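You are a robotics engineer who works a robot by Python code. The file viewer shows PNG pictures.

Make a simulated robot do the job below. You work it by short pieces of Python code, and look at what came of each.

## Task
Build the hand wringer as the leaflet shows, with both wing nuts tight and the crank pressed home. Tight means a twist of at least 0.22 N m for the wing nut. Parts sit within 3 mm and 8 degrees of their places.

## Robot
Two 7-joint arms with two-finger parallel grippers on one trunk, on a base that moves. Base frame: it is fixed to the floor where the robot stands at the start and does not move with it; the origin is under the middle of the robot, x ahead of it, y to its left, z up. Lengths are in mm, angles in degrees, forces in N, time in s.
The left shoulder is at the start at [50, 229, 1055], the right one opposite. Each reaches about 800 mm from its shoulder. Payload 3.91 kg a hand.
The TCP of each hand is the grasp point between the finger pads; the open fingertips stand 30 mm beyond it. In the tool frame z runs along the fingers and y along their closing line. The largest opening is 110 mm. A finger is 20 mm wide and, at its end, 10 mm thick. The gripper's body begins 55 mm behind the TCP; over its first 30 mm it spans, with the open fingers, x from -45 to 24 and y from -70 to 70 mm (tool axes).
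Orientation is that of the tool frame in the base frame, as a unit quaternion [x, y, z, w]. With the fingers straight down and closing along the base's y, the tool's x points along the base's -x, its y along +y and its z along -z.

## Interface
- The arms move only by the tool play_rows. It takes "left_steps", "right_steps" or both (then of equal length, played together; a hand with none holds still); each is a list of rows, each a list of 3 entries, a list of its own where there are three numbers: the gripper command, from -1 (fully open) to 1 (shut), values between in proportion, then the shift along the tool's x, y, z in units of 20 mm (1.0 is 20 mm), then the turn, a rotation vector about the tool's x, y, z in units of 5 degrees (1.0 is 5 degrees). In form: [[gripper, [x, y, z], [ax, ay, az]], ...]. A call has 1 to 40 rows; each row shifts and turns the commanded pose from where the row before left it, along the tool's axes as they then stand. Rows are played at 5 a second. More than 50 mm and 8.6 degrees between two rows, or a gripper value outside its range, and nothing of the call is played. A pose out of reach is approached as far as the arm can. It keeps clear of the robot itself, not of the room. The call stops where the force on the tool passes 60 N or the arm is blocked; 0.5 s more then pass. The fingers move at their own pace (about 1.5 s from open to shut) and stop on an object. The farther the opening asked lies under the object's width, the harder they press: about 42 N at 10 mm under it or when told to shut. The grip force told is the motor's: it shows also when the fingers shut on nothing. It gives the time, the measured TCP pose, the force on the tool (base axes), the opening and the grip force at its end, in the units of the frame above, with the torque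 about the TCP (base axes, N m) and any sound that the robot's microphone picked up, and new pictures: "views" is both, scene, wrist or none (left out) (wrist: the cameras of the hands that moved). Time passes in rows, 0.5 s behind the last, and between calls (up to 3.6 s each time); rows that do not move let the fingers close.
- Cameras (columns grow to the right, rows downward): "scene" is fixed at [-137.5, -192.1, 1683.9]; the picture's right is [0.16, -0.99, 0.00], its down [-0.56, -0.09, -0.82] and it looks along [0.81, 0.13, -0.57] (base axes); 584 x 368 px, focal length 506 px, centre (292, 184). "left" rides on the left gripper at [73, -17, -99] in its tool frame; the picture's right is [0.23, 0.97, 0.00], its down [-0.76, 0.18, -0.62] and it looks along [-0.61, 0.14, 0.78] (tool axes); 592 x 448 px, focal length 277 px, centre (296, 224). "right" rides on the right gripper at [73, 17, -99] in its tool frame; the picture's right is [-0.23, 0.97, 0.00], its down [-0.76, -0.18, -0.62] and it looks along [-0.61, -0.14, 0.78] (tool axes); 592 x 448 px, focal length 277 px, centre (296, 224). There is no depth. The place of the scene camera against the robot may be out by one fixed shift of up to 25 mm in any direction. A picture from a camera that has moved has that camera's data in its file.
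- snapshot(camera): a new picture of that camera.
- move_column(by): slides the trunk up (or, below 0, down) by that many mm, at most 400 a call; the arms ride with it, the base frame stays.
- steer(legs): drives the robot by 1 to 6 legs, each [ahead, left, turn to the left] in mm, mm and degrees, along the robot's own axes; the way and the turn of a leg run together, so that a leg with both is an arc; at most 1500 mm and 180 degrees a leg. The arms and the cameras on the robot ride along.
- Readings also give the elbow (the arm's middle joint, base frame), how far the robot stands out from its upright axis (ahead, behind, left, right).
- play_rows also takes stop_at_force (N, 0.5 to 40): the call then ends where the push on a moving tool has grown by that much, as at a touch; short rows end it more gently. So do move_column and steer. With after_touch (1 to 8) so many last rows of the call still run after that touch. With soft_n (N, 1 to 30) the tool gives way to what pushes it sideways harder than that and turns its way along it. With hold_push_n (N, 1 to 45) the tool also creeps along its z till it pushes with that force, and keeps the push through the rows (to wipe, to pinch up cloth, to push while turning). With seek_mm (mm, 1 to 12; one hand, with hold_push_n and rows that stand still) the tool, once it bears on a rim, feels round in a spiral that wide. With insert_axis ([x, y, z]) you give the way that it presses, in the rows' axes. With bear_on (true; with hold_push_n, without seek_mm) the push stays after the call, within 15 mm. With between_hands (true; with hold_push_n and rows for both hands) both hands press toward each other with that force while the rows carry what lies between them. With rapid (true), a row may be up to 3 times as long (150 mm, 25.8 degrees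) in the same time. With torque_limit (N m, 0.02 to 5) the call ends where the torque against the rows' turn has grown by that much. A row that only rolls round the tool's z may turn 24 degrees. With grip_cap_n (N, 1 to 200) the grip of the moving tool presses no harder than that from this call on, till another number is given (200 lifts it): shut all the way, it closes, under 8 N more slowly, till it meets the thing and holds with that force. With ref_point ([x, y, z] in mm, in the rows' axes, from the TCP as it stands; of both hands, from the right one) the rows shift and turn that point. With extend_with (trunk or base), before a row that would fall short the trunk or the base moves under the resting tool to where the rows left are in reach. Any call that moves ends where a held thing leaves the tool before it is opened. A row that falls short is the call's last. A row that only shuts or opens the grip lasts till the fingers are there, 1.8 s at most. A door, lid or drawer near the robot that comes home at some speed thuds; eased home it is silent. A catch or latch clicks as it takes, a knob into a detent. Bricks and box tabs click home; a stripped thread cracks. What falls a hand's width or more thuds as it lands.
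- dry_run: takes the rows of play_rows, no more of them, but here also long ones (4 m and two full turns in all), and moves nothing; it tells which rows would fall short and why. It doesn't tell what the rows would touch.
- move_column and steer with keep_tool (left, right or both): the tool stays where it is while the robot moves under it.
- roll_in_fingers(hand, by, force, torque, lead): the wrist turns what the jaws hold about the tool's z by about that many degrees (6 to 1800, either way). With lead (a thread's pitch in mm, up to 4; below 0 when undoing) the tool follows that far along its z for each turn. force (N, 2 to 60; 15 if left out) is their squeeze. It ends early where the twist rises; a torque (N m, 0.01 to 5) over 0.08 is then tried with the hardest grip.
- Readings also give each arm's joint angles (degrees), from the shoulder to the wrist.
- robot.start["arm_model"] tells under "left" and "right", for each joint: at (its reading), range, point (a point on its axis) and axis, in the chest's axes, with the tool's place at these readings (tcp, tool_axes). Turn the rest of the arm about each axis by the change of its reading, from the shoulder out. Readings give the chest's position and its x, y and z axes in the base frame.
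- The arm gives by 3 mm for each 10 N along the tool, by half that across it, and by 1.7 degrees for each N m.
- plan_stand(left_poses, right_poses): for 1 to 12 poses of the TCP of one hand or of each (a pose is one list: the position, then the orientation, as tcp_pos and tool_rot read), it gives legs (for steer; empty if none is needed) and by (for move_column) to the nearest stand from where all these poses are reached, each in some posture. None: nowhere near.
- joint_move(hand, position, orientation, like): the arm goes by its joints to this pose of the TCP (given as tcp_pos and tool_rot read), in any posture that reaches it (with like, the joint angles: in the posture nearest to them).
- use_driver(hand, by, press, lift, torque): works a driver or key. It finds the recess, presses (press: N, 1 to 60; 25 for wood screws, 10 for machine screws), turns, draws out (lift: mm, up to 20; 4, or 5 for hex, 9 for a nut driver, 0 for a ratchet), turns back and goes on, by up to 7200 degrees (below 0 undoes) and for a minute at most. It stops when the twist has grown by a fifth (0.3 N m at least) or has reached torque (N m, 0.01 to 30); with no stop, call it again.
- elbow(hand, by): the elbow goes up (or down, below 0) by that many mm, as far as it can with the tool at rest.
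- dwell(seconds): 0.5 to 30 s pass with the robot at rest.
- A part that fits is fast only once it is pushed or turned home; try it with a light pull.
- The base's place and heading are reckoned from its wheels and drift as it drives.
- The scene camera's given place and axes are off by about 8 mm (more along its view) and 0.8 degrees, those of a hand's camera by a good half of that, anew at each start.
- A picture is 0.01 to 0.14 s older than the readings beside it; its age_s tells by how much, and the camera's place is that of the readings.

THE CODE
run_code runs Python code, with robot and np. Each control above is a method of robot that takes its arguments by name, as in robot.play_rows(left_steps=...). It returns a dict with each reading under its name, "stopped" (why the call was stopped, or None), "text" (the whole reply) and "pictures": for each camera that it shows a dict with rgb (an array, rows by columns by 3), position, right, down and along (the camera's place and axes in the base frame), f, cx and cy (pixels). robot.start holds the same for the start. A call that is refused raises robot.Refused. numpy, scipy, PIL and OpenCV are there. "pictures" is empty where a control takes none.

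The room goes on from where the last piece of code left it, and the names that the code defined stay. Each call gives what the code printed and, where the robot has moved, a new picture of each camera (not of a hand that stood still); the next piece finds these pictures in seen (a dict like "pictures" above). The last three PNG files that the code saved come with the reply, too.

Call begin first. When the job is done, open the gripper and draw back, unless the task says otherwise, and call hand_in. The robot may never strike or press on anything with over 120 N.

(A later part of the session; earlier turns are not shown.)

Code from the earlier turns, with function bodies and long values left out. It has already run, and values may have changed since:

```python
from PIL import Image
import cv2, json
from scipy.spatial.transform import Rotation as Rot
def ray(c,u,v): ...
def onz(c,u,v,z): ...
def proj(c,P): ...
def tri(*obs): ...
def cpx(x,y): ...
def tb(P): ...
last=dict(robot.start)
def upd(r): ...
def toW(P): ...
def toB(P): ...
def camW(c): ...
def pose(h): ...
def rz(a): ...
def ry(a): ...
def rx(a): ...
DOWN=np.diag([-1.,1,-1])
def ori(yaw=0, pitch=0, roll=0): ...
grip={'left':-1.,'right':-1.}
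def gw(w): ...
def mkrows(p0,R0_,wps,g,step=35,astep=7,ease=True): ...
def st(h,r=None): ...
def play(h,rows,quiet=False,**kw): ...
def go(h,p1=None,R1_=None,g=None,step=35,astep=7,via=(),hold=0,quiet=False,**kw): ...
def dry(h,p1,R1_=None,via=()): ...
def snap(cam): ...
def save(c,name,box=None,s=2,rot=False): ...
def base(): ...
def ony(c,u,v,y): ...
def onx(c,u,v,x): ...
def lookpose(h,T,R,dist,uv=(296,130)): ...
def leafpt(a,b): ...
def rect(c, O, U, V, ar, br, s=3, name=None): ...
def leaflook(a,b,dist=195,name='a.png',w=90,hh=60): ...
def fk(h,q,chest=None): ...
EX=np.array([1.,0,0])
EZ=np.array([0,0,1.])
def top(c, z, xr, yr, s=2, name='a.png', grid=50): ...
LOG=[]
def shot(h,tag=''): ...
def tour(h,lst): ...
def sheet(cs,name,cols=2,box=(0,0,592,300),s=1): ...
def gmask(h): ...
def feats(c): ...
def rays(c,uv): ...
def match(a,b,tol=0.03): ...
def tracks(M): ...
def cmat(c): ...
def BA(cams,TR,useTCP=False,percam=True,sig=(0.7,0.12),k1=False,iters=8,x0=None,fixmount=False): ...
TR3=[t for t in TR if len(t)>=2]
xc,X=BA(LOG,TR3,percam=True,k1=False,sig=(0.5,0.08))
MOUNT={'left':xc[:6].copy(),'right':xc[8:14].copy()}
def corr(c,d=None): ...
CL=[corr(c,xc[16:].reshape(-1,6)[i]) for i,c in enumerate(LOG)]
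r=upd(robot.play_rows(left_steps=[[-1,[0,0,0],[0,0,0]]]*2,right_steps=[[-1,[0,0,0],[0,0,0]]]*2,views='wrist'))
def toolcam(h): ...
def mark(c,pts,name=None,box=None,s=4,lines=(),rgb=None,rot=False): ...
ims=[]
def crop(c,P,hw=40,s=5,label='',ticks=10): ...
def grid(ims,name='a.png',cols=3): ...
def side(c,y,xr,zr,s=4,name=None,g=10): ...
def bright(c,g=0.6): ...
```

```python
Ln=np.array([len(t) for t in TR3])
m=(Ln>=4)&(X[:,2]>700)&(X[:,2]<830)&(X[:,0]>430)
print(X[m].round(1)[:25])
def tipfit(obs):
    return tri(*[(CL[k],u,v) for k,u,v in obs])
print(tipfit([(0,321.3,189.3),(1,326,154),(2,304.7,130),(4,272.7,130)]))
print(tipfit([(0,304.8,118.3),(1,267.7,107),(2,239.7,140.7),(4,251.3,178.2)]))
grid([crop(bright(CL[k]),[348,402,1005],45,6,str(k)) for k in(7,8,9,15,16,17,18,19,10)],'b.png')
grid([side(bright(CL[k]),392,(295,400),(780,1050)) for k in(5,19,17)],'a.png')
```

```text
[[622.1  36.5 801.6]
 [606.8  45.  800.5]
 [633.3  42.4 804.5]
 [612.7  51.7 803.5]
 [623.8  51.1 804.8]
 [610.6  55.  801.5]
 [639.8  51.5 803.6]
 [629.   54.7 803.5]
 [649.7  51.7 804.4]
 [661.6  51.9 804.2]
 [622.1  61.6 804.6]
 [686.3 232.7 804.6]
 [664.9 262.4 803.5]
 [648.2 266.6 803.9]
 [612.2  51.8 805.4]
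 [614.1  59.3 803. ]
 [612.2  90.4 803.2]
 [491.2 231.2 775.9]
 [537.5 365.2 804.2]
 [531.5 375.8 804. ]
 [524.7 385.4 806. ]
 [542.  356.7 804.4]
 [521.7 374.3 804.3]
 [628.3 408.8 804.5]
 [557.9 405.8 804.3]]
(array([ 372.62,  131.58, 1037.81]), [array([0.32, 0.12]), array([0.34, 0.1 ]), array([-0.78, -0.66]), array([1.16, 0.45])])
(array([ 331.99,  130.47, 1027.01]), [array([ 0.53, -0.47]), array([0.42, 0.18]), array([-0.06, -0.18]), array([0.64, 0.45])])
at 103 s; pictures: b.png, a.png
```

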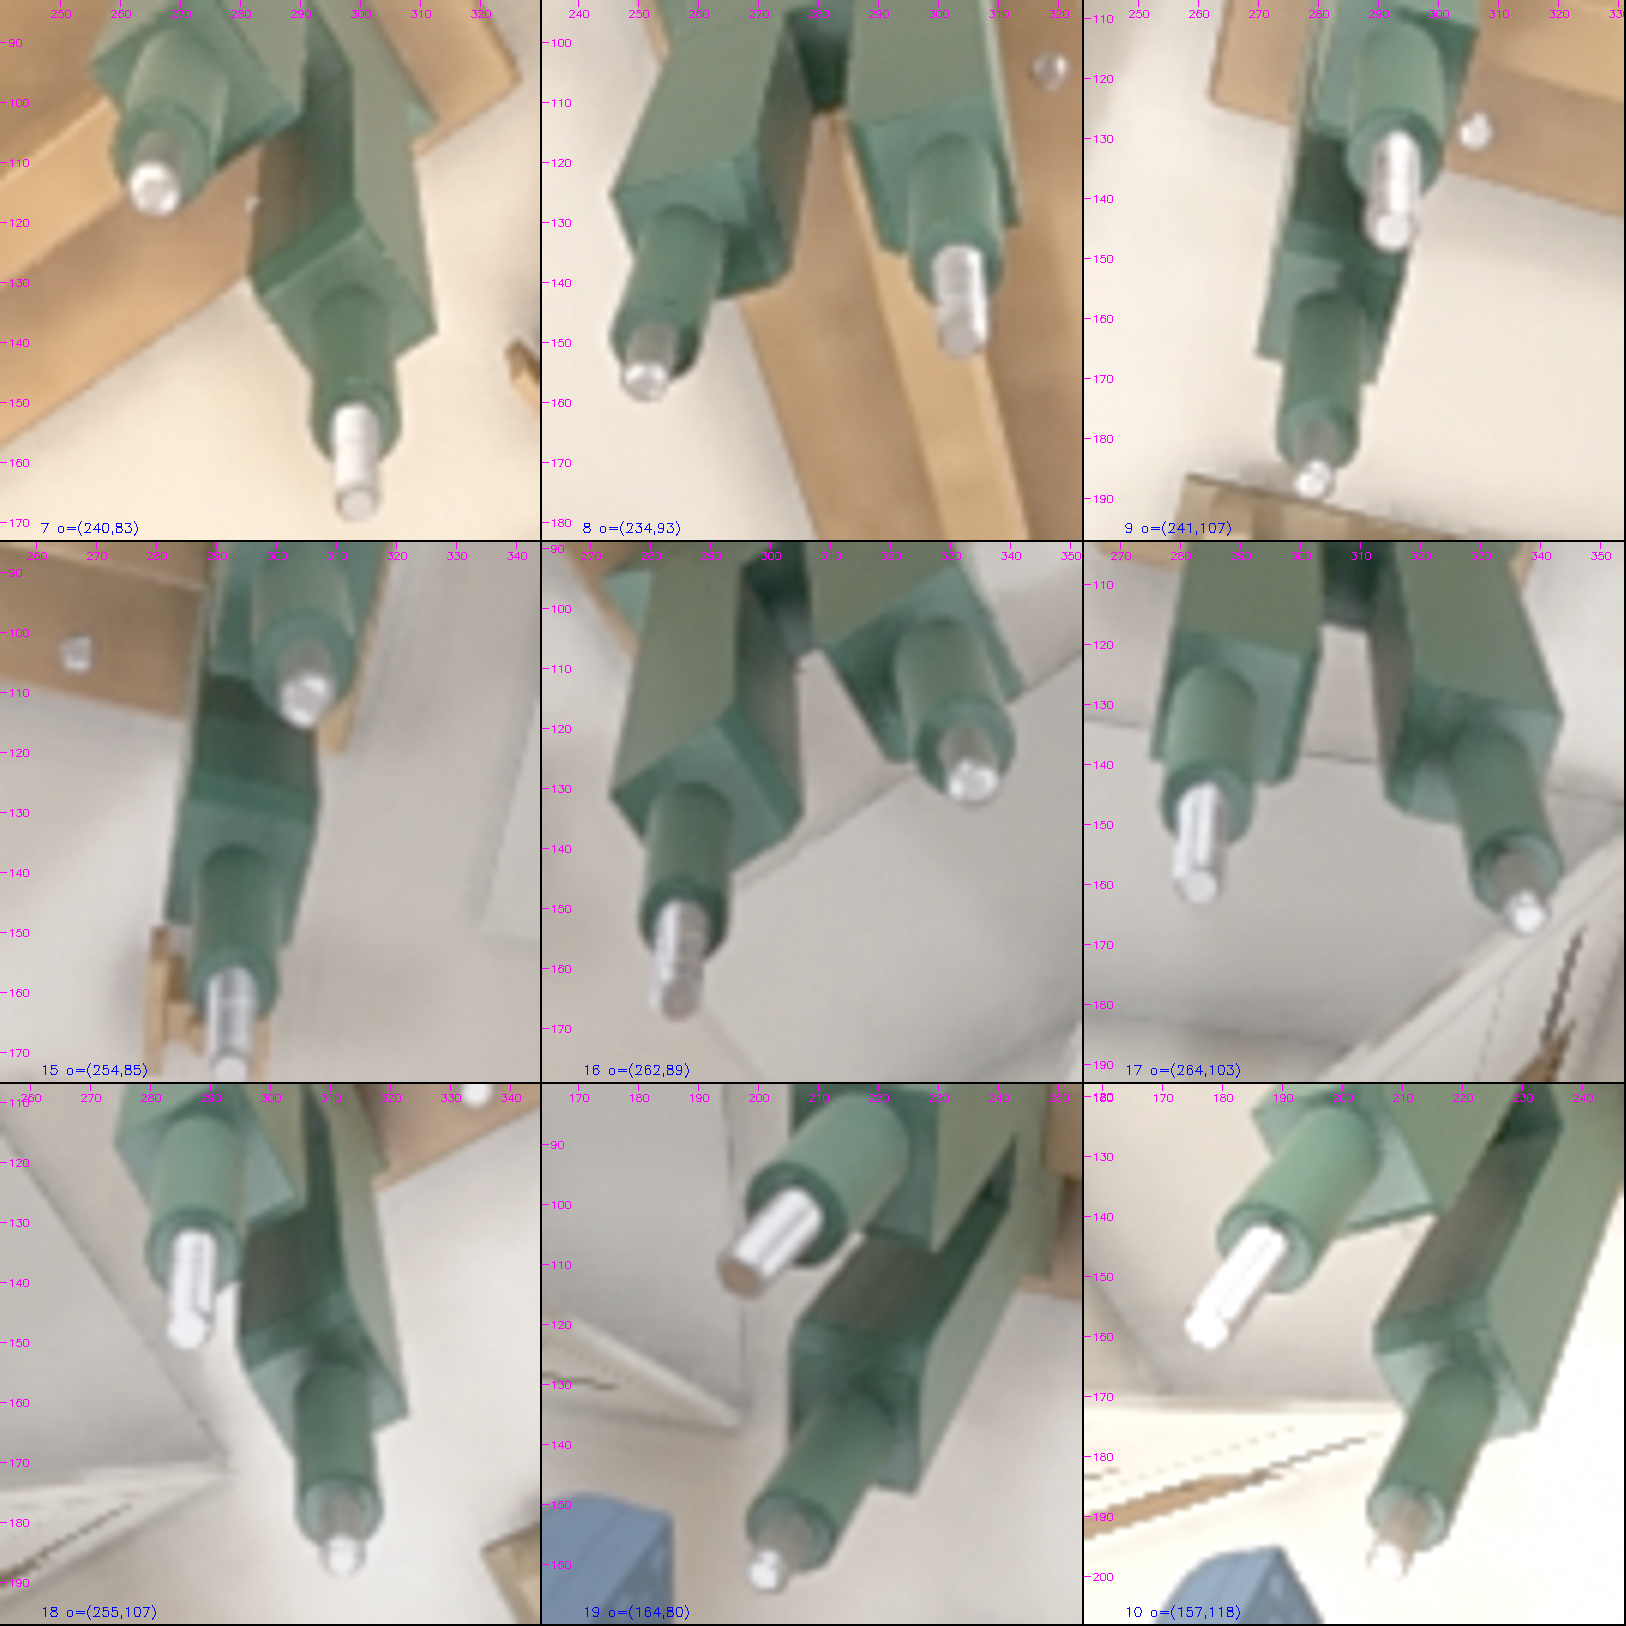

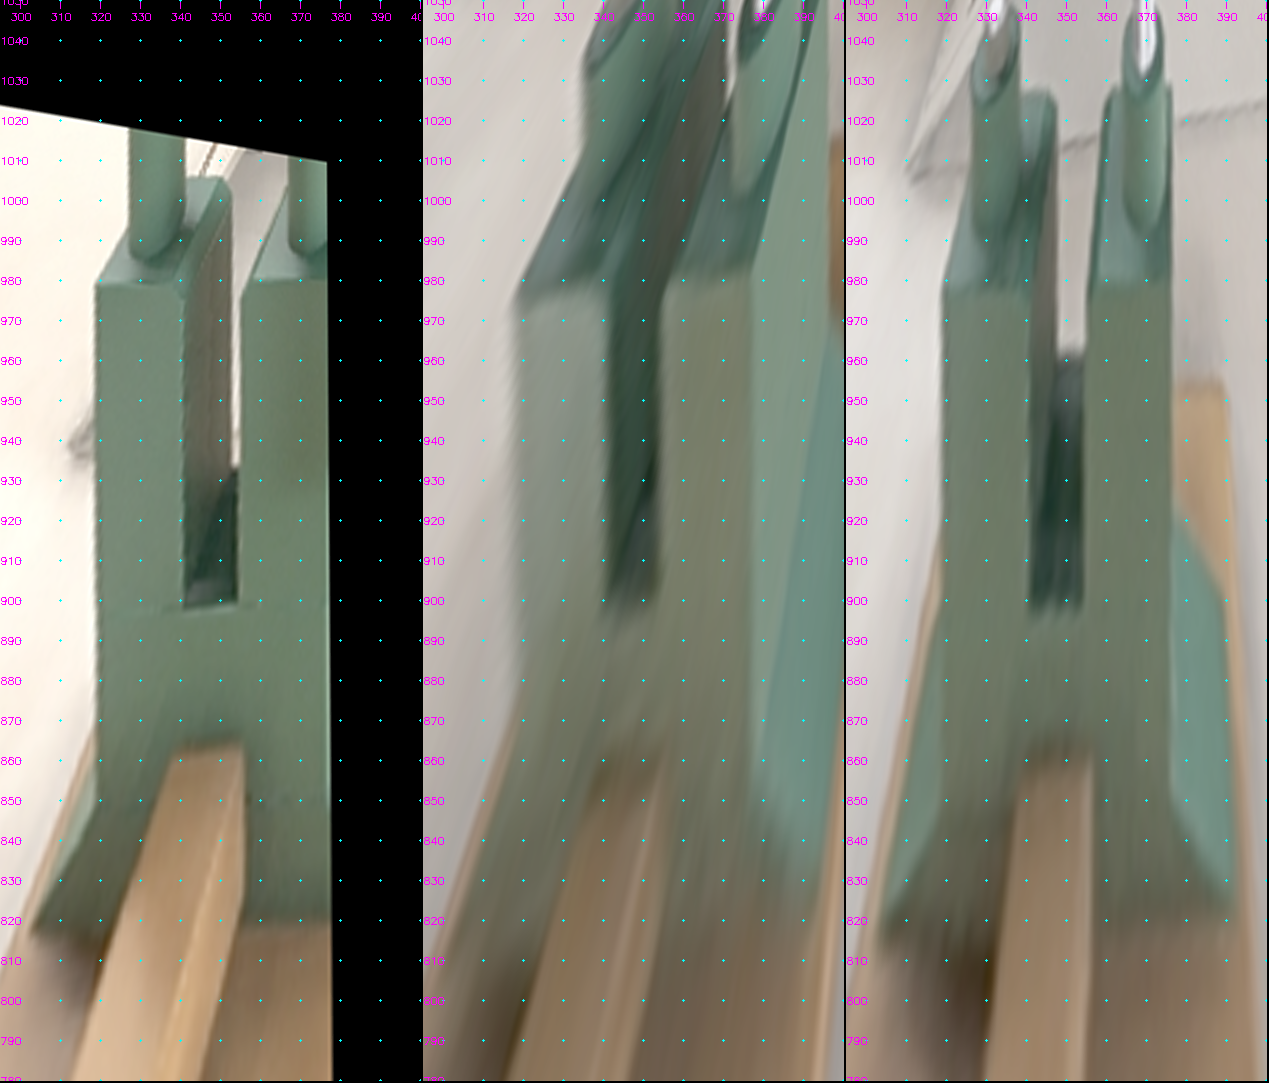

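```python
print(tipfit([(7,299.7,166.3),(8,304,159.2),(9,292.3,145.2),(16,284.5,165),(17,283,160),(18,286.5,147.8),(19,197.3,111.2),(10,177.5,158.6)]))
print(tipfit([(7,265.6,114.3),(8,251.5,156.2),(9,279.3,187.2),(15,305,111.3),(16,333.7,128.8),(17,337.8,165.2),(18,312,185.6),(19,201.3,161.5)]))
grid([crop(bright(CL[k],1.0),[80,100,840],70,4,str(k)) for k in(12,13,14,11)]+[crop(bright(CL[k],1.0),[100,400,840],70,4,str(k)) for k in(21,22,23,14,11)],'b.png')
```

```text
(array([ 368.08,  401.01, 1039.62]), [array([-1.05,  2.84]), array([ 0.06, -7.1 ]), array([1.64, 1.56]), array([-1.25,  1.  ]), array([0.31, 0.3 ]), array([1.26, 0.22]), array([0.83, 2.11]), array([0.69, 0.88])])
(array([ 327.13,  401.22, 1026.95]), [array([ 0.17, -0.  ]), array([-0.57,  0.35]), array([ 0.05, -0.05]), array([ 0.45, -0.1 ]), array([-0.04,  0.56]), array([-0.21, -0.12]), array([ 0.29, -0.11]), array([ 0.4, -0.2])])
at 103 s; pictures: b.png
```

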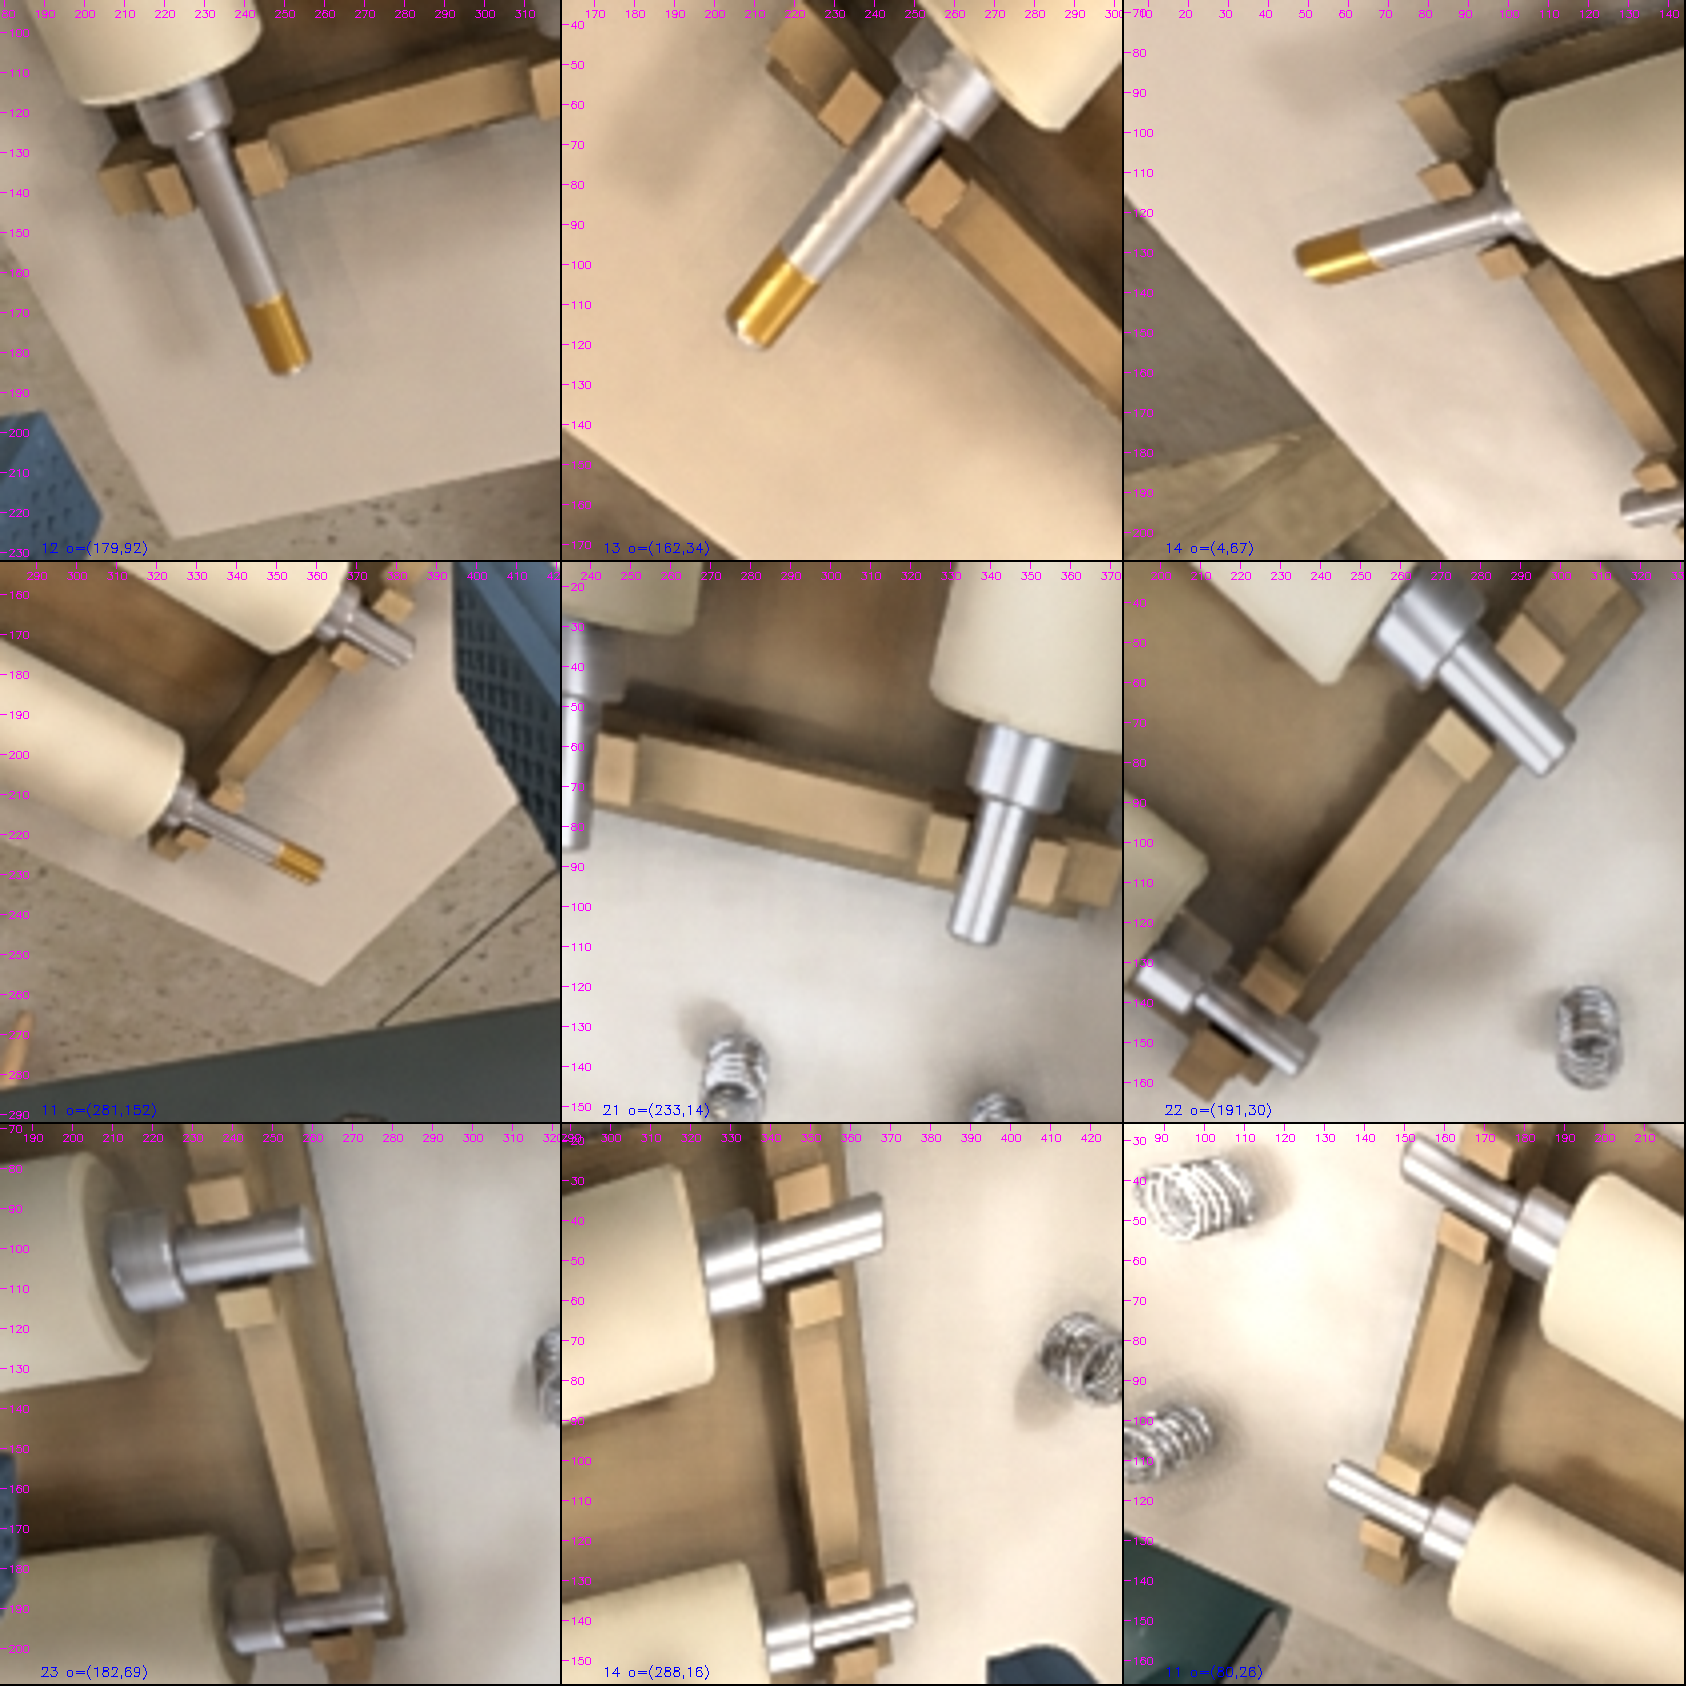

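```python
print(tipfit([(12,251.5,182.5),(13,208.5,117),(14,49,133),(11,360.5,229.5)]))
print(tipfit([(21,336,107.5),(22,299.5,78),(23,258.5,97),(14,367.3,40.5),(11,132,114)]))
print(tipfit([(22,236.5,154),(23,277,188),(14,375.3,137),(11,151,34)]))
print(tipfit([(7,299.7,166.3),(9,292.3,145.2),(16,284.5,165),(17,283,160),(18,286.5,147.8),(19,197.3,111.2),(10,177.5,158.6)]))
grid([top(CL[k],838,(30,190),(50,440),3,None,20) for k in(11,14,20)],'a.png',1)
```

```text
(array([ 72.25,  73.58, 833.98]), [array([0.14, 1.09]), array([-0.27,  0.09]), array([2.04, 0.26]), array([-0.3 ,  0.34])])
(array([ 66.52, 412.71, 835.25]), [array([0.15, 0.4 ]), array([-0.14,  0.05]), array([0.6 , 0.11]), array([0.06, 0.23]), array([0.64, 0.49])])
(array([156.28, 413.97, 836.01]), [array([-0.37,  0.18]), array([1.03, 0.25]), array([-0.36, -0.19]), array([0.43, 0.85])])
(array([ 367.92,  402.21, 1036.94]), [array([0.18, 0.11]), array([-0.09, -0.25]), array([0.03, 0.49]), array([0.36, 0.2 ]), array([-0.05, -0.4 ]), array([0.11, 0.65]), array([ 0.5, -0.2])])
at 103 s; pictures: a.png
```

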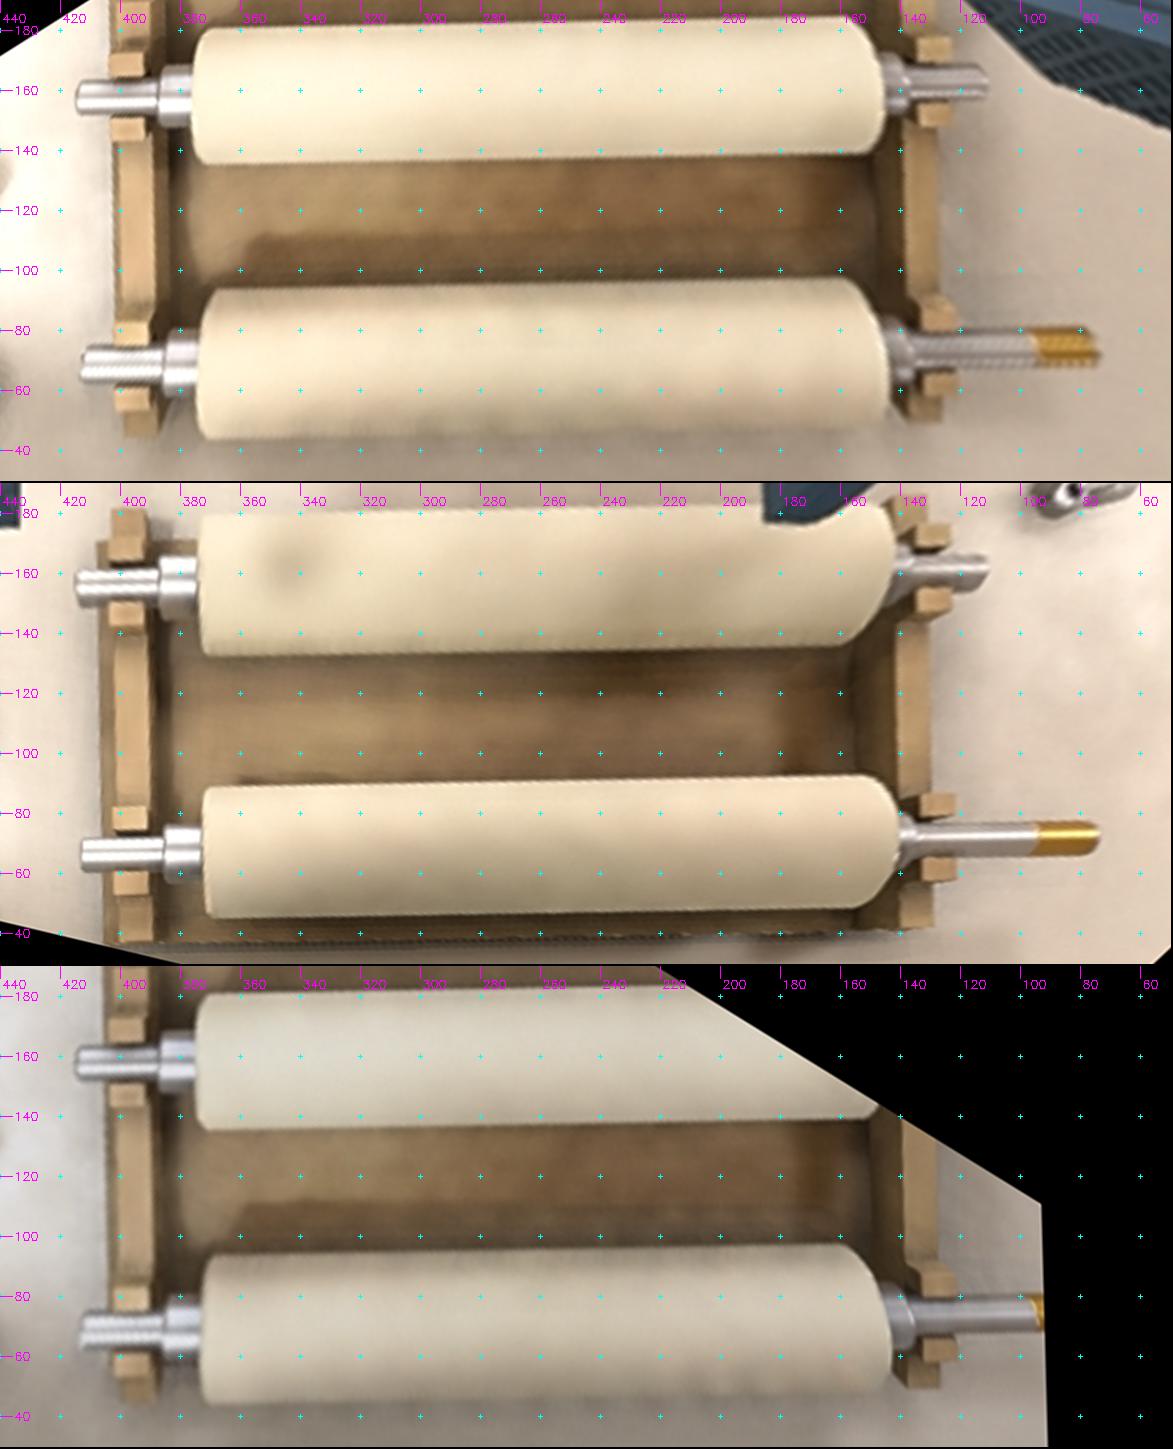

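```python
def buildmap(cams,TRk,Xk):
    P_=[];D_=[];S_=[]
    for t,x in zip(TRk,Xk):
        e=[np.linalg.norm(proj(cams[a],x)-cams[a]['kp'][i]) for a,i in t]
        if max(e)>0.6: continue
        A_=np.zeros((3,3))
        for a,i in t:
            d=x-cams[a]['position'];L=np.linalg.norm(d);d/=L;A_+=(np.eye(3)-np.outer(d,d))/(L*0.2/277)**2
        C_=np.linalg.inv(A_+1e-9*np.eye(3))
        for a,i in t: P_.append(x);D_.append(cams[a]['de'][i]);S_.append(C_)
    return {'X':np.array(P_),'D':np.array(D_),'C':np.array(S_)}
MAP=buildmap(CL,TR3,X);print(MAP['X'].shape)
def tcp_from(c):
    t=toolcam(c['hand']);Rt=cmat(c)@cmat(t).T
    return c['position']-Rt@t['position'],Rt
def localize(c,sig=(0.5,0.08),rad=5,mp=None,verbose=True):
    mp=mp or MAP
    raw=c.get('raw',c);feats(raw);c=dict(c);c['kp']=raw['kp'];c['de']=raw['de']
    R_=cmat(c);q=(mp['X']-c['position'])@R_;ok=q[:,2]>80
    uv=q[:,:2]/np.maximum(q[:,2:],1)*277.4+[296,224];ok&=(uv[:,0]>-rad)&(uv[:,0]<592+rad)&(uv[:,1]>-rad)&(uv[:,1]<448)
    idx=np.where(ok)[0]
    if len(idx)<5: print('no map');return c
    D=c['de']@mp['D'][idx].T
    near=((c['kp'][:,None,:]-uv[idx][None])**2).sum(2)<rad**2
    D=np.where(near,D,0);j=D.argmax(1);sel=D.max(1)>(0.92 if rad<10 else 0.94)
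    u=c['kp'][sel];Xs=mp['X'][idx[j[sel]]];Cs=mp['C'][idx[j[sel]]]
    d=np.zeros(6)
    def pr(d,Xs=Xs):
        q=(Xs-c['position']-d[:3])@(Rot.from_rotvec(np.radians(d[3:])).as_matrix()@R_);return q[:,:2]/q[:,2:]*277.4+[296,224]
    W0=np.diag([1/sig[0]**2]*3+[1/sig[1]**2]*3)
    for it in range(14):
        e=pr(d)-u;J=np.stack([(pr(d+1e-3*np.eye(6)[k])-pr(d))/1e-3 for k in range(6)],2)
        V=J[:,:,:3]@Cs@J[:,:,:3].transpose(0,2,1)+0.25**2*np.eye(2);Vi=np.linalg.inv(V)
        m2=np.einsum('ni,nij,nj->n',e,Vi,e);s=max(1.5,rad*2*0.65**it);w=1/(1+m2/s**2)**2
        H=np.einsum('n,nia,nij,njb->ab',w,J,Vi,J)+W0;g=np.einsum('n,nia,nij,nj->a',w,J,Vi,e)+W0@d
        d=d-np.linalg.solve(H,g)
    sd=np.sqrt(np.diag(np.linalg.inv(H)))
    if verbose: print('loc n',len(u),'inl',int((m2<4).sum()),'d',d,'sd',sd)
    c['position']=c['position']+d[:3];Rc=Rot.from_rotvec(np.radians(d[3:])).as_matrix()@R_;c['right'],c['down'],c['along']=Rc.T
    c['d']=d;c['sd']=sd;c['inl']=int((m2<4).sum());return c
def look(h,loc=True,**kw):
    raw=shot(h);c=corr(raw)
    if loc: c=localize(c,**kw)
    c['tcpv'],c['Rv']=tcp_from(c);return c
def ypr(R_):
    e=Rot.from_matrix(R_@DOWN).as_euler('ZYX',degrees=True);return np.array([e[0],-e[1],e[2]])
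r=go('left',[120,620,1150],ori(0,0))
r=go('right',[69,258,960],ori(-89,0),g=gw(64),hold=2)
c=look('right');print(c['tcpv'],ypr(c['Rv']),fk('right',last['right_joint angles'])[0])
```

```text
(6528, 3)
left pos [ 123.23  624.03 1149.9 ] yaw/pitch/roll [ 0.05  0.51 -0.06] F [-0.13  0.15 -0.9 ] T [-0.04  0.07 -0.02] w 110.1 gf 0.2 q [ 130.   62. -102.  133.  -61.   94. -109.] 
    left joints allow a turn about the tool's z of: [60.0, -290.0]
right pos [  94.15  204.8  1002.8 ] yaw/pitch/roll [-65.02   0.02  -0.16] F [-0.91  0.8   0.2 ] T [0.   0.01 0.  ] w 64.3 gf 0.1 q [ 112.   59. -117.  144.  -89.   77.  -34.] 
    right hand out of reach, approached as far as the arm can: row 11 (row 11: joint 4 at its end (1 is at the shoulder); short by 19.0 mm and 7.0 degrees) | right joints allow a turn about the tool's z of: [200.0, -130.0]
loc n 160 inl 134 d [ 0.16  0.55  0.58 -0.06  0.06 -0.11] sd [0.32 0.28 0.33 0.02 0.02 0.02]
[  95.02  204.07 1001.03] [-65.06  -0.02  -0.19] [  95.92  205.08 1002.53]
at 108 s; pictures: scene, right, left
```

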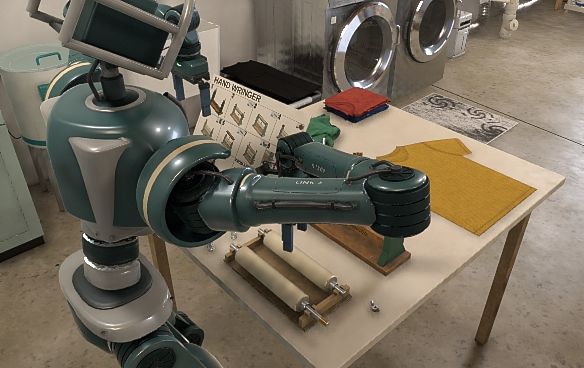

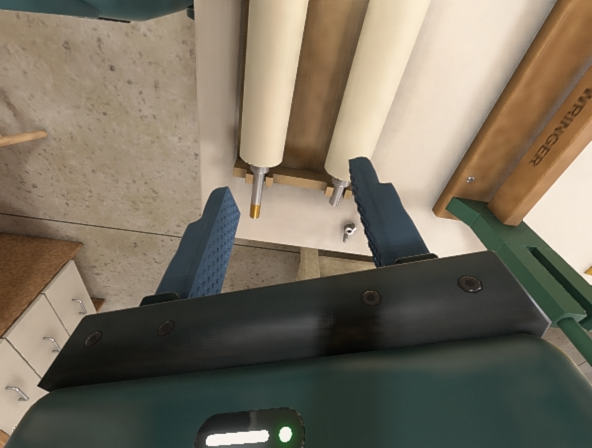

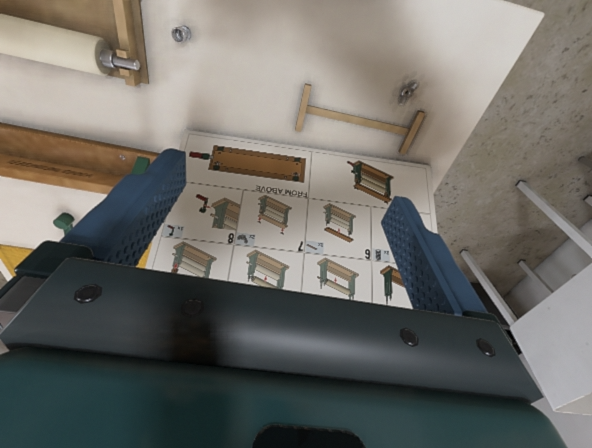

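```python
r=upd(robot.move_column(by=60));print(r['stopped']);base();st('right')
Rr=ori(-89.03,0)
dry('right',[69,260,845],Rr,via=[([100,258,930],Rr),([69,260,900],Rr)])
dry('right',[350,266,912],Rr,via=[([100,258,930],Rr),([69,260,900],Rr),([200,260,1070],Rr),([350,266,1070],Rr)])
```

```text
None
base [-175.96  406.08    0.  ] -0.5 chest [-177.06  408.54 1262.2 ] [343.0, 295.0, 554.0, 552.0] [-484.0, 19.0]
right pos [  94.83  205.23 1061.3 ] yaw/pitch/roll [-64.93  -0.16  -0.02] F [ 0.72 -0.57  0.2 ] T [ 0.03 -0.    0.05] w 64.3 gf 0.0 q [ 112.   59. -117.  144.  -89.   76.  -34.] 
5 every row is in reach
14 every row is in reach
at 110 s; pictures: scene, right, left
```

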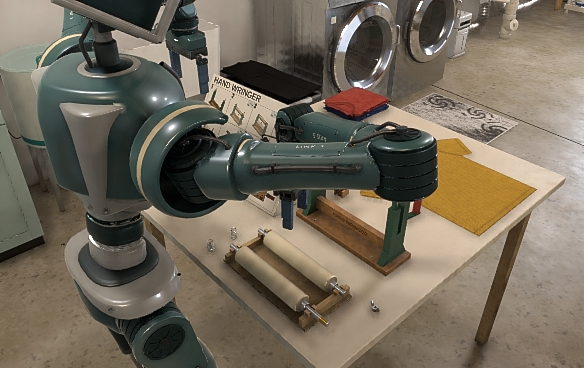

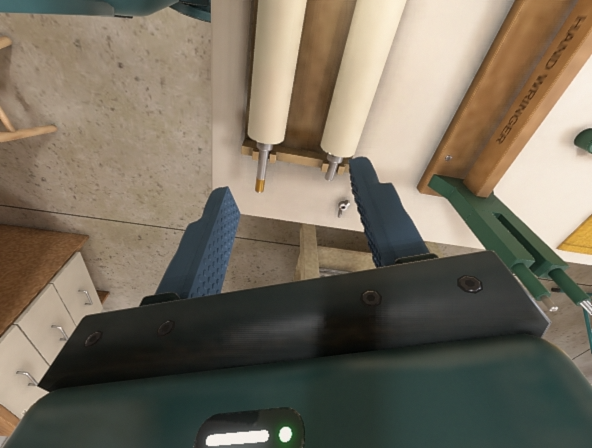

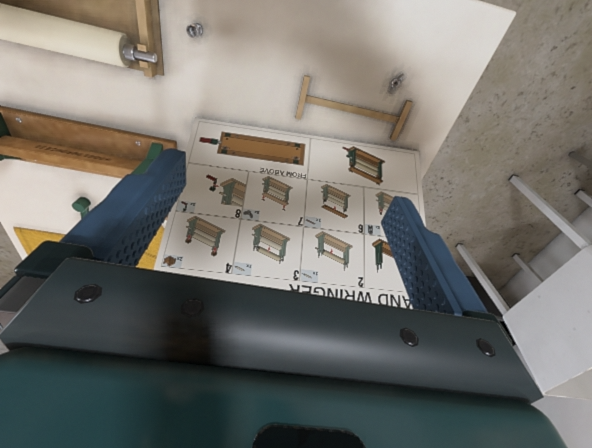

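```python
def est(h,c):
    # fuse the visual pose with the plain reading
    p_,R_=pose(h);sd=c.get('sd',np.array([.5]*3+[.08]*3))
    w=(1/0.6**2)/(1/0.6**2+1/(sd[:3]**2+0.15**2)) if USEREAD else np.zeros(3)
    return c['tcpv']*(1-w)+p_*w,c['Rv']
USEREAD=True
def rel(h,dp,dR=None,g=None,step=10,astep=3,hold=0,quiet=False,**kw):
    # world-axes shift and turn about the TCP
    p0,R0_=pose(h)
    return go(h,p0+np.array(dp,float),R0_ if dR is None else dR@R0_,g=g,step=step,astep=astep,hold=hold,quiet=quiet,**kw)
def fine(h,p1,R1_,n=3,tol=0.45,atol=0.15,**kw):
    for i in range(n+1):
        c=look(h,verbose=False,**kw);p_,R_=est(h,c);e=np.array(p1)-p_;dR=R1_@R_.T;ea=np.degrees(Rot.from_matrix(dR).as_rotvec())
        print(' fine e',e,'ea',ea,'inl',c.get('inl'),'sd',c.get('sd',np.zeros(3))[:3],'d',c.get('d',np.zeros(3))[:3])
        if (np.abs(e).max()<tol and np.abs(ea).max()<atol) or i==n: break
        r=rel(h,e,dR,hold=2,quiet=True)
        if r['stopped']: print(r['stopped']);break
    c['pe']=p_;return c
r=go('right',[69,260,895],Rr,via=[([100,258,930],Rr)],hold=2)
c=fine('right',[69.1,260,895],Rr)
```

```text
right pos [ 67.69 258.45 897.5 ] yaw/pitch/roll [-88.95   0.21  -0.36] F [-0.34  0.11  0.5 ] T [0.   0.   0.01] w 64.3 gf 0.0 q [  83.   39. -126.  134. -124.   67.   12.] 
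    right joints allow a turn about the tool's z of: [210.0, -200.0]
 fine e [ 0.61  1.19 -2.72] ea [ 0.2  -0.28 -0.12] inl 34 sd [0.47 0.48 0.47] d [-0.02 -0.05  0.12]
 fine e [0.15 1.17 1.28] ea [-0.24 -0.01 -0.14] inl 23 sd [0.48 0.48 0.48] d [ 0.04 -0.16  0.03]
 fine e [ 0.71 -1.56 -1.3 ] ea [-0.18  0.06  0.29] inl 26 sd [0.48 0.48 0.48] d [ 0.12 -0.3  -0.1 ]
 fine e [-0.29 -1.02  1.17] ea [ 0.54  0.04 -0.15] inl 29 sd [0.47 0.48 0.47] d [-0.12  0.03  0.12]
at 114 s; pictures: scene, right
```

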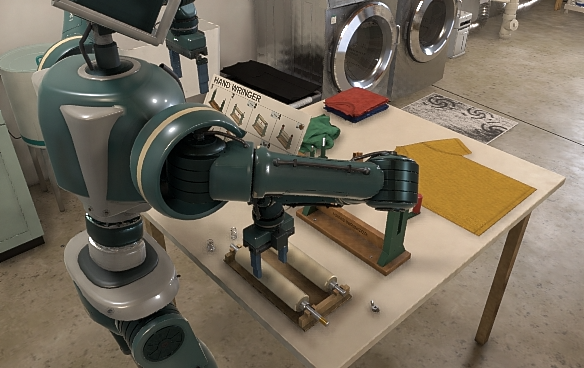

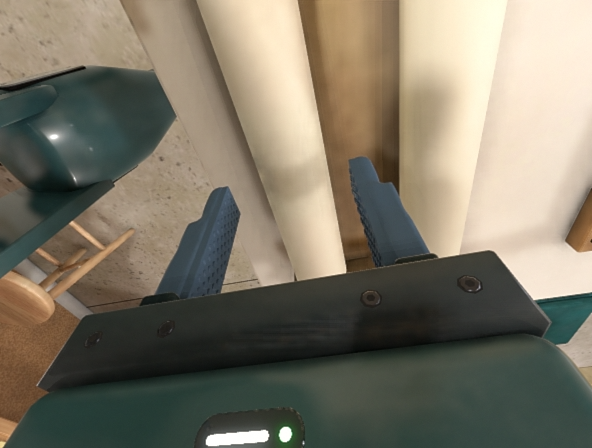

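```python
def flow(a,b,mask):
    ga=cv2.cvtColor(a['rgb'],cv2.COLOR_RGB2GRAY);gb=cv2.cvtColor(b['rgb'],cv2.COLOR_RGB2GRAY)
    return ga,gb
def edgepos(c,row,u0,u1):
    g=c['rgb'][row-4:row+5,u0:u1].astype(float).mean((0,2));d=np.abs(np.diff(g));k=d.argmax();w=d[k-2:k+3];return u0+1+(np.arange(k-2,k+3)*w).sum()/w.sum()
for i in range(6):
    if i<3: r=upd(robot.dwell(seconds=1))
    else: r=play('right',[[grip['right'],[0,0,0],[0,0,0]]]*3,quiet=True)
    c=look('right',loc=False);p_,R_=pose('right');f_=fk('right',last['right_joint angles'])
    print(p_,c['tcpv'],f_[0],ypr(R_),ypr(c['Rv']),toW(last['chest position']),round(edgepos(c,60,390,410),2),round(edgepos(c,60,298,318),2))
```

```text
[ 68.62 262.05 894.4 ] [ 70.27 260.28 893.49] [ 69.57 261.39 894.56] [-88.85   0.51   0.01] [-88.85   0.49   0.11] [-177.79  408.97 1259.6 ] 399.42 308.38
[ 68.56 262.12 894.4 ] [ 70.27 260.28 893.5 ] [ 69.57 261.39 894.56] [-88.85   0.51   0.01] [-88.85   0.49   0.1 ] [-177.79  408.97 1259.6 ] 399.5 308.47
[ 68.56 262.12 894.4 ] [ 70.21 260.36 893.49] [ 69.57 261.39 894.56] [-88.85   0.51   0.01] [-88.85   0.49   0.1 ] [-177.79  408.97 1259.6 ] 399.55 308.45
[ 68.56 262.12 894.4 ] [ 70.27 260.28 893.49] [ 69.57 261.39 894.56] [-88.85   0.51   0.01] [-88.85   0.49   0.1 ] [-177.79  408.97 1259.6 ] 399.54 308.47
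[ 68.56 262.12 894.4 ] [ 70.27 260.28 893.49] [ 69.57 261.39 894.56] [-88.85   0.51   0.01] [-88.85   0.49   0.1 ] [-177.79  408.97 1259.6 ] 399.53 308.45
[ 68.56 262.12 894.4 ] [ 70.27 260.28 893.5 ] [ 69.57 261.39 894.56] [-88.85   0.51   0.01] [-88.85   0.49   0.1 ] [-177.79  408.97 1259.6 ] 399.55 308.5
at 119 s; pictures: scene
```

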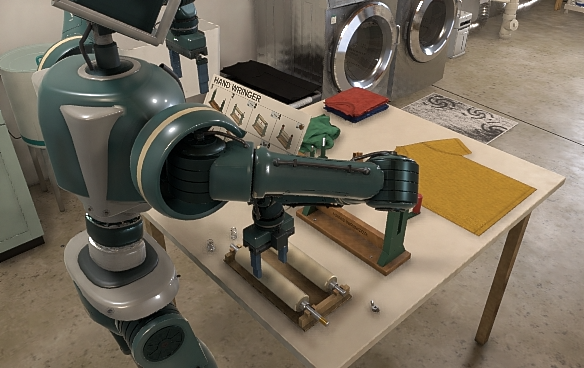

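```python
for dx in [1,1,-1,-1,-1,-1,1,1,0.4,0.4,-0.4,-0.4]:
    r=rel('right',[dx,0,0],hold=2,quiet=True)
    c=look('right',loc=False);p_,R_=pose('right');f_=fk('right',last['right_joint angles'])
    e1=edgepos(c,60,390,410);e2=edgepos(c,60,298,318)
    print(dx,p_,c['tcpv'],f_[0],ypr(R_),ypr(c['Rv']),toW(last['chest position']),round(e1,2),round(e2,2))
```

```text
1 [ 70.03 260.48 893.2 ] [ 70.77 260.17 895.17] [ 70.57 261.   894.63] [-88.85   0.51   0.01] [-89.01   0.53   0.03] [-177.79  408.97 1259.6 ] 397.96 307.01
1 [ 71.12 260.73 894.3 ] [ 70.   261.33 894.42] [ 70.44 261.55 894.37] [-88.85   0.51   0.01] [-88.93   0.44   0.16] [-177.87  408.91 1259.6 ] 396.47 305.57
-1 [ 69.37 260.98 893.6 ] [ 69.77 261.16 894.88] [ 69.89 260.97 894.28] [-88.85   0.51   0.01] [-88.87   0.54   0.06] [-177.87  408.91 1259.6 ] 397.93 306.97
-1 [ 68.91 259.96 894.6 ] [ 70.14 259.82 894.48] [ 70.07 260.5  893.34] [-88.85   0.51   0.01] [-88.88   0.48   0.12] [-177.79  408.97 1259.6 ] 398.95 307.09
-1 [ 69.71 262.29 892.8 ] [ 68.86 261.61 893.58] [ 69.35 261.77 893.63] [-88.85   0.51   0.01] [-88.95   0.46   0.03] [-177.79  408.97 1259.6 ] 400.18 308.65
-1 [ 68.45 260.36 894.2 ] [ 68.44 260.45 892.92] [ 68.56 260.81 893.17] [-88.85   0.51   0.01] [-88.94   0.5    0.08] [-177.79  408.97 1259.6 ] 401.62 310.17
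1 [ 68.45 260.36 894.2 ] [ 68.43 260.45 892.92] [ 68.56 260.81 893.17] [-88.85   0.51   0.01] [-88.94   0.5    0.09] [-177.79  408.97 1259.6 ] 401.56 310.11
1 [ 69.18 260.57 892.9 ] [ 70.17 260.29 892.66] [ 69.9  261.2  892.74] [-88.85   0.51   0.01] [-88.95   0.53   0.07] [-177.87  408.91 1259.6 ] 399.97 307.84
0.4 [ 71.44 261.12 893.2 ] [ 70.57 261.28 892.83] [ 71.57 261.48 892.91] [-88.85   0.51   0.01] [-88.91   0.43   0.06] [-177.79  408.97 1259.6 ] 396.9 304.85
0.4 [ 71.51 261.04 893.2 ] [ 70.61 261.18 892.74] [ 71.57 261.48 892.91] [-88.85   0.51   0.01] [-88.93   0.44   0.06] [-177.79  408.97 1259.6 ] 396.87 304.82
-0.4 [ 72.24 261.25 894.4 ] [ 70.77 260.55 892.87] [ 70.48 261.42 893.77] [-88.85   0.51   0.01] [-88.92   0.47   0.11] [-177.79  408.97 1259.6 ] 396.18 304.81
-0.4 [ 72.24 261.25 894.4 ] [ 70.76 260.56 892.87] [ 70.48 261.42 893.77] [-88.85   0.51   0.01] [-88.93   0.47   0.11] [-177.79  408.97 1259.6 ] 396.15 304.83
at 128 s; pictures: scene
```

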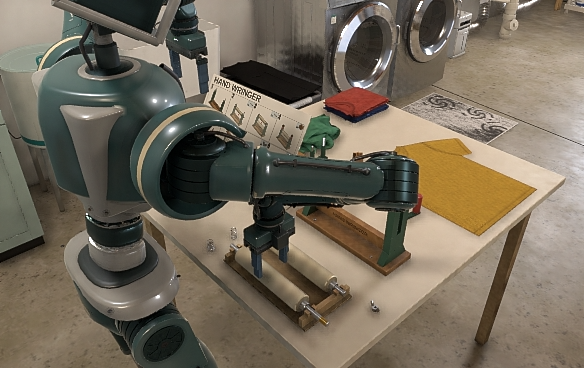

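```python
def est(h,c=None):
    p_,R_=pose(h);f_,Rf,_=fk(h,last[h+'_joint angles'])
    P_=[p_,f_];W_=[np.ones(3)/0.75**2,np.ones(3)/0.8**2]
    if c is not None:
        sd=c.get('sd',np.array([.55]*6))[:3];P_.append(c['tcpv']);W_.append(1/(sd**2+0.1**2));R_=c['Rv']
    return sum(a*b for a,b in zip(P_,W_))/sum(W_),R_
def goto(h,p1,R1_=None,c=None,**kw):
    # like go, but from the fused estimate of where the hand is
    pe,Re=est(h,c);p0,R0_=pose(h)
    return go(h,p0+np.array(p1,float)-pe,None if R1_ is None else R1_@Re.T@R0_,**kw)
r=goto('right',[69.1,260,846],Rr,c=c,step=10,hold=2,stop_at_force=8)
c=look('right');print(est('right',c)[0],ypr(c['Rv']))
```

```text
right pos [ 67.   260.08 845.4 ] yaw/pitch/roll [-88.95   0.05   0.1 ] F [ 0.76 -0.93  0.6 ] T [ 0.03 -0.02 -0.02] w 64.3 gf 0.0 q [  75.   37. -128.  127. -131.   63.   12.] 
    right joints allow a turn about the tool's z of: [220.0, -200.0]
loc n 21 inl 19 d [ 0.12  0.11 -0.12  0.03 -0.1  -0.08] sd [0.48 0.48 0.48 0.04 0.03 0.04]
[ 67.57 259.78 845.88] [-88.84   0.05   0.11]
at 130 s; pictures: scene, right
```

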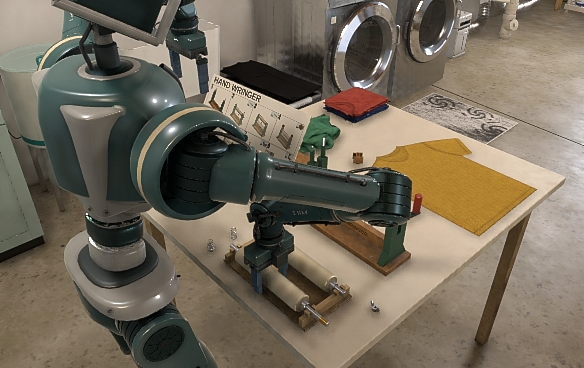

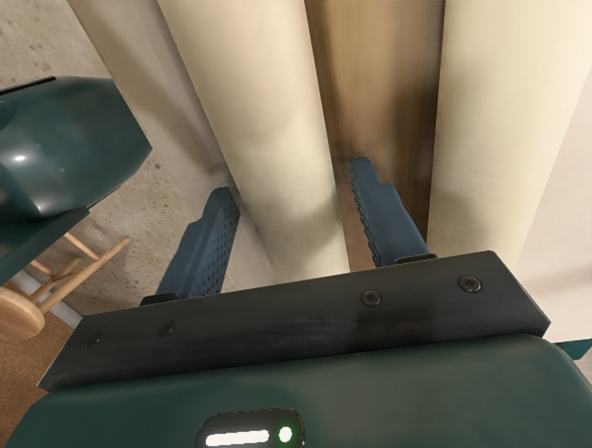

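```python
def setgrip(h,g,n=3,**kw):
    grip[h]=g;return play(h,[[g,[0,0,0],[0,0,0]]]*n,**kw)
r=rel('right',[1.4,0,0],hold=2)
r=setgrip('right',1)
c=look('right');pg,Rg=est('right',c);print(pg,ypr(Rg))
r=rel('right',[0,0,50],hold=3)
```

```text
right pos [ 69.27 259.99 845.7 ] yaw/pitch/roll [-88.95  -0.3   -0.36] F [ 0.51 -0.62 -0.2 ] T [-0.02 -0.01  0.01] w 64.3 gf 0.0 q [  75.   37. -128.  126. -130.   63.   11.] 
    right joints allow a turn about the tool's z of: [220.0, -200.0]
right pos [ 69.3  261.05 845.5 ] yaw/pitch/roll [-88.95  -0.3   -0.36] F [-0.51 -0.16  0.7 ] T [0.   0.   0.01] w 42.9 gf 41.7 q [  76.   37. -128.  126. -130.   63.   11.] 
    right joints allow a turn about the tool's z of: [220.0, -200.0]
loc n 25 inl 20 d [ 0.04 -0.12 -0.04 -0.05 -0.02  0.04] sd [0.48 0.48 0.48 0.04 0.03 0.04]
[ 69.14 260.05 846.23] [-88.93  -0.25  -0.24]
right pos [ 68.79 260.89 894.2 ] yaw/pitch/roll [-88.95  -0.3   -0.36] F [-0.34 -0.53 -6.3 ] T [0.02 0.01 0.05] w 42.9 gf 41.8 q [  81.   40. -124.  133. -124.   67.   11.] 
    right joints allow a turn about the tool's z of: [210.0, -200.0]
at 134 s; pictures: scene, right
```

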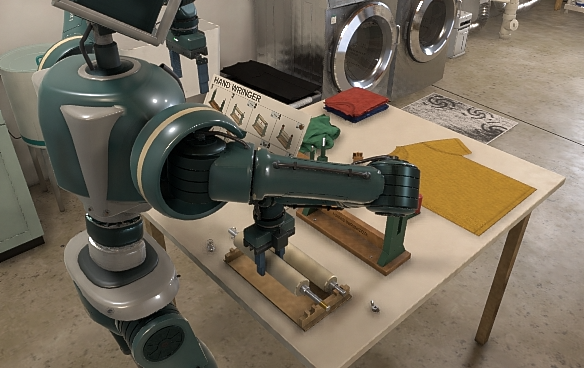

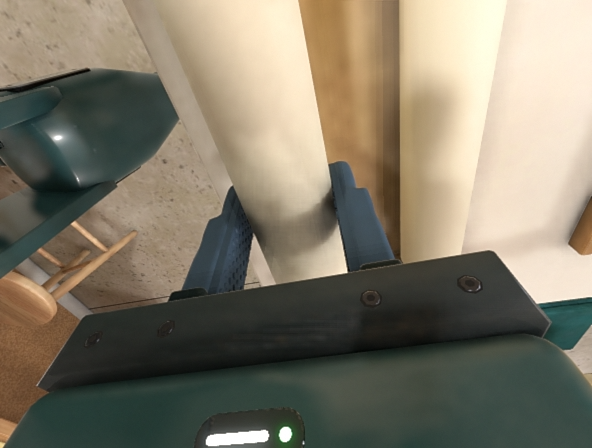

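```python
Rf=ori(-89.03,-0.25,0)
Rf=rz(-89.03-ypr(Rg)[0])@Rg
r=go('right',[350,264.8,1075],Rf,via=[([130,264,960],None),([230,264,1075],None)],step=25,hold=3)
c=look('right');print(est('right',c)[0],ypr(c['Rv']))
```

```text
right pos [ 349.09  262.77 1079.4 ] yaw/pitch/roll [-89.26  -0.31   0.15] F [-0.34  0.11 -8.  ] T [-0.01  0.02  0.03] w 42.9 gf 42.2 q [ 100.   29. -104.   82.  -80.   82.  -40.] 
    right joints allow a turn about the tool's z of: [220.0, -130.0]
loc n 181 inl 121 d [-0.65  0.44 -0.99 -0.09  0.02  0.09] sd [0.18 0.16 0.18 0.02 0.01 0.01]
[ 348.95  262.95 1078.62] [-89.31  -0.35   0.18]
at 138 s; pictures: scene, right
```

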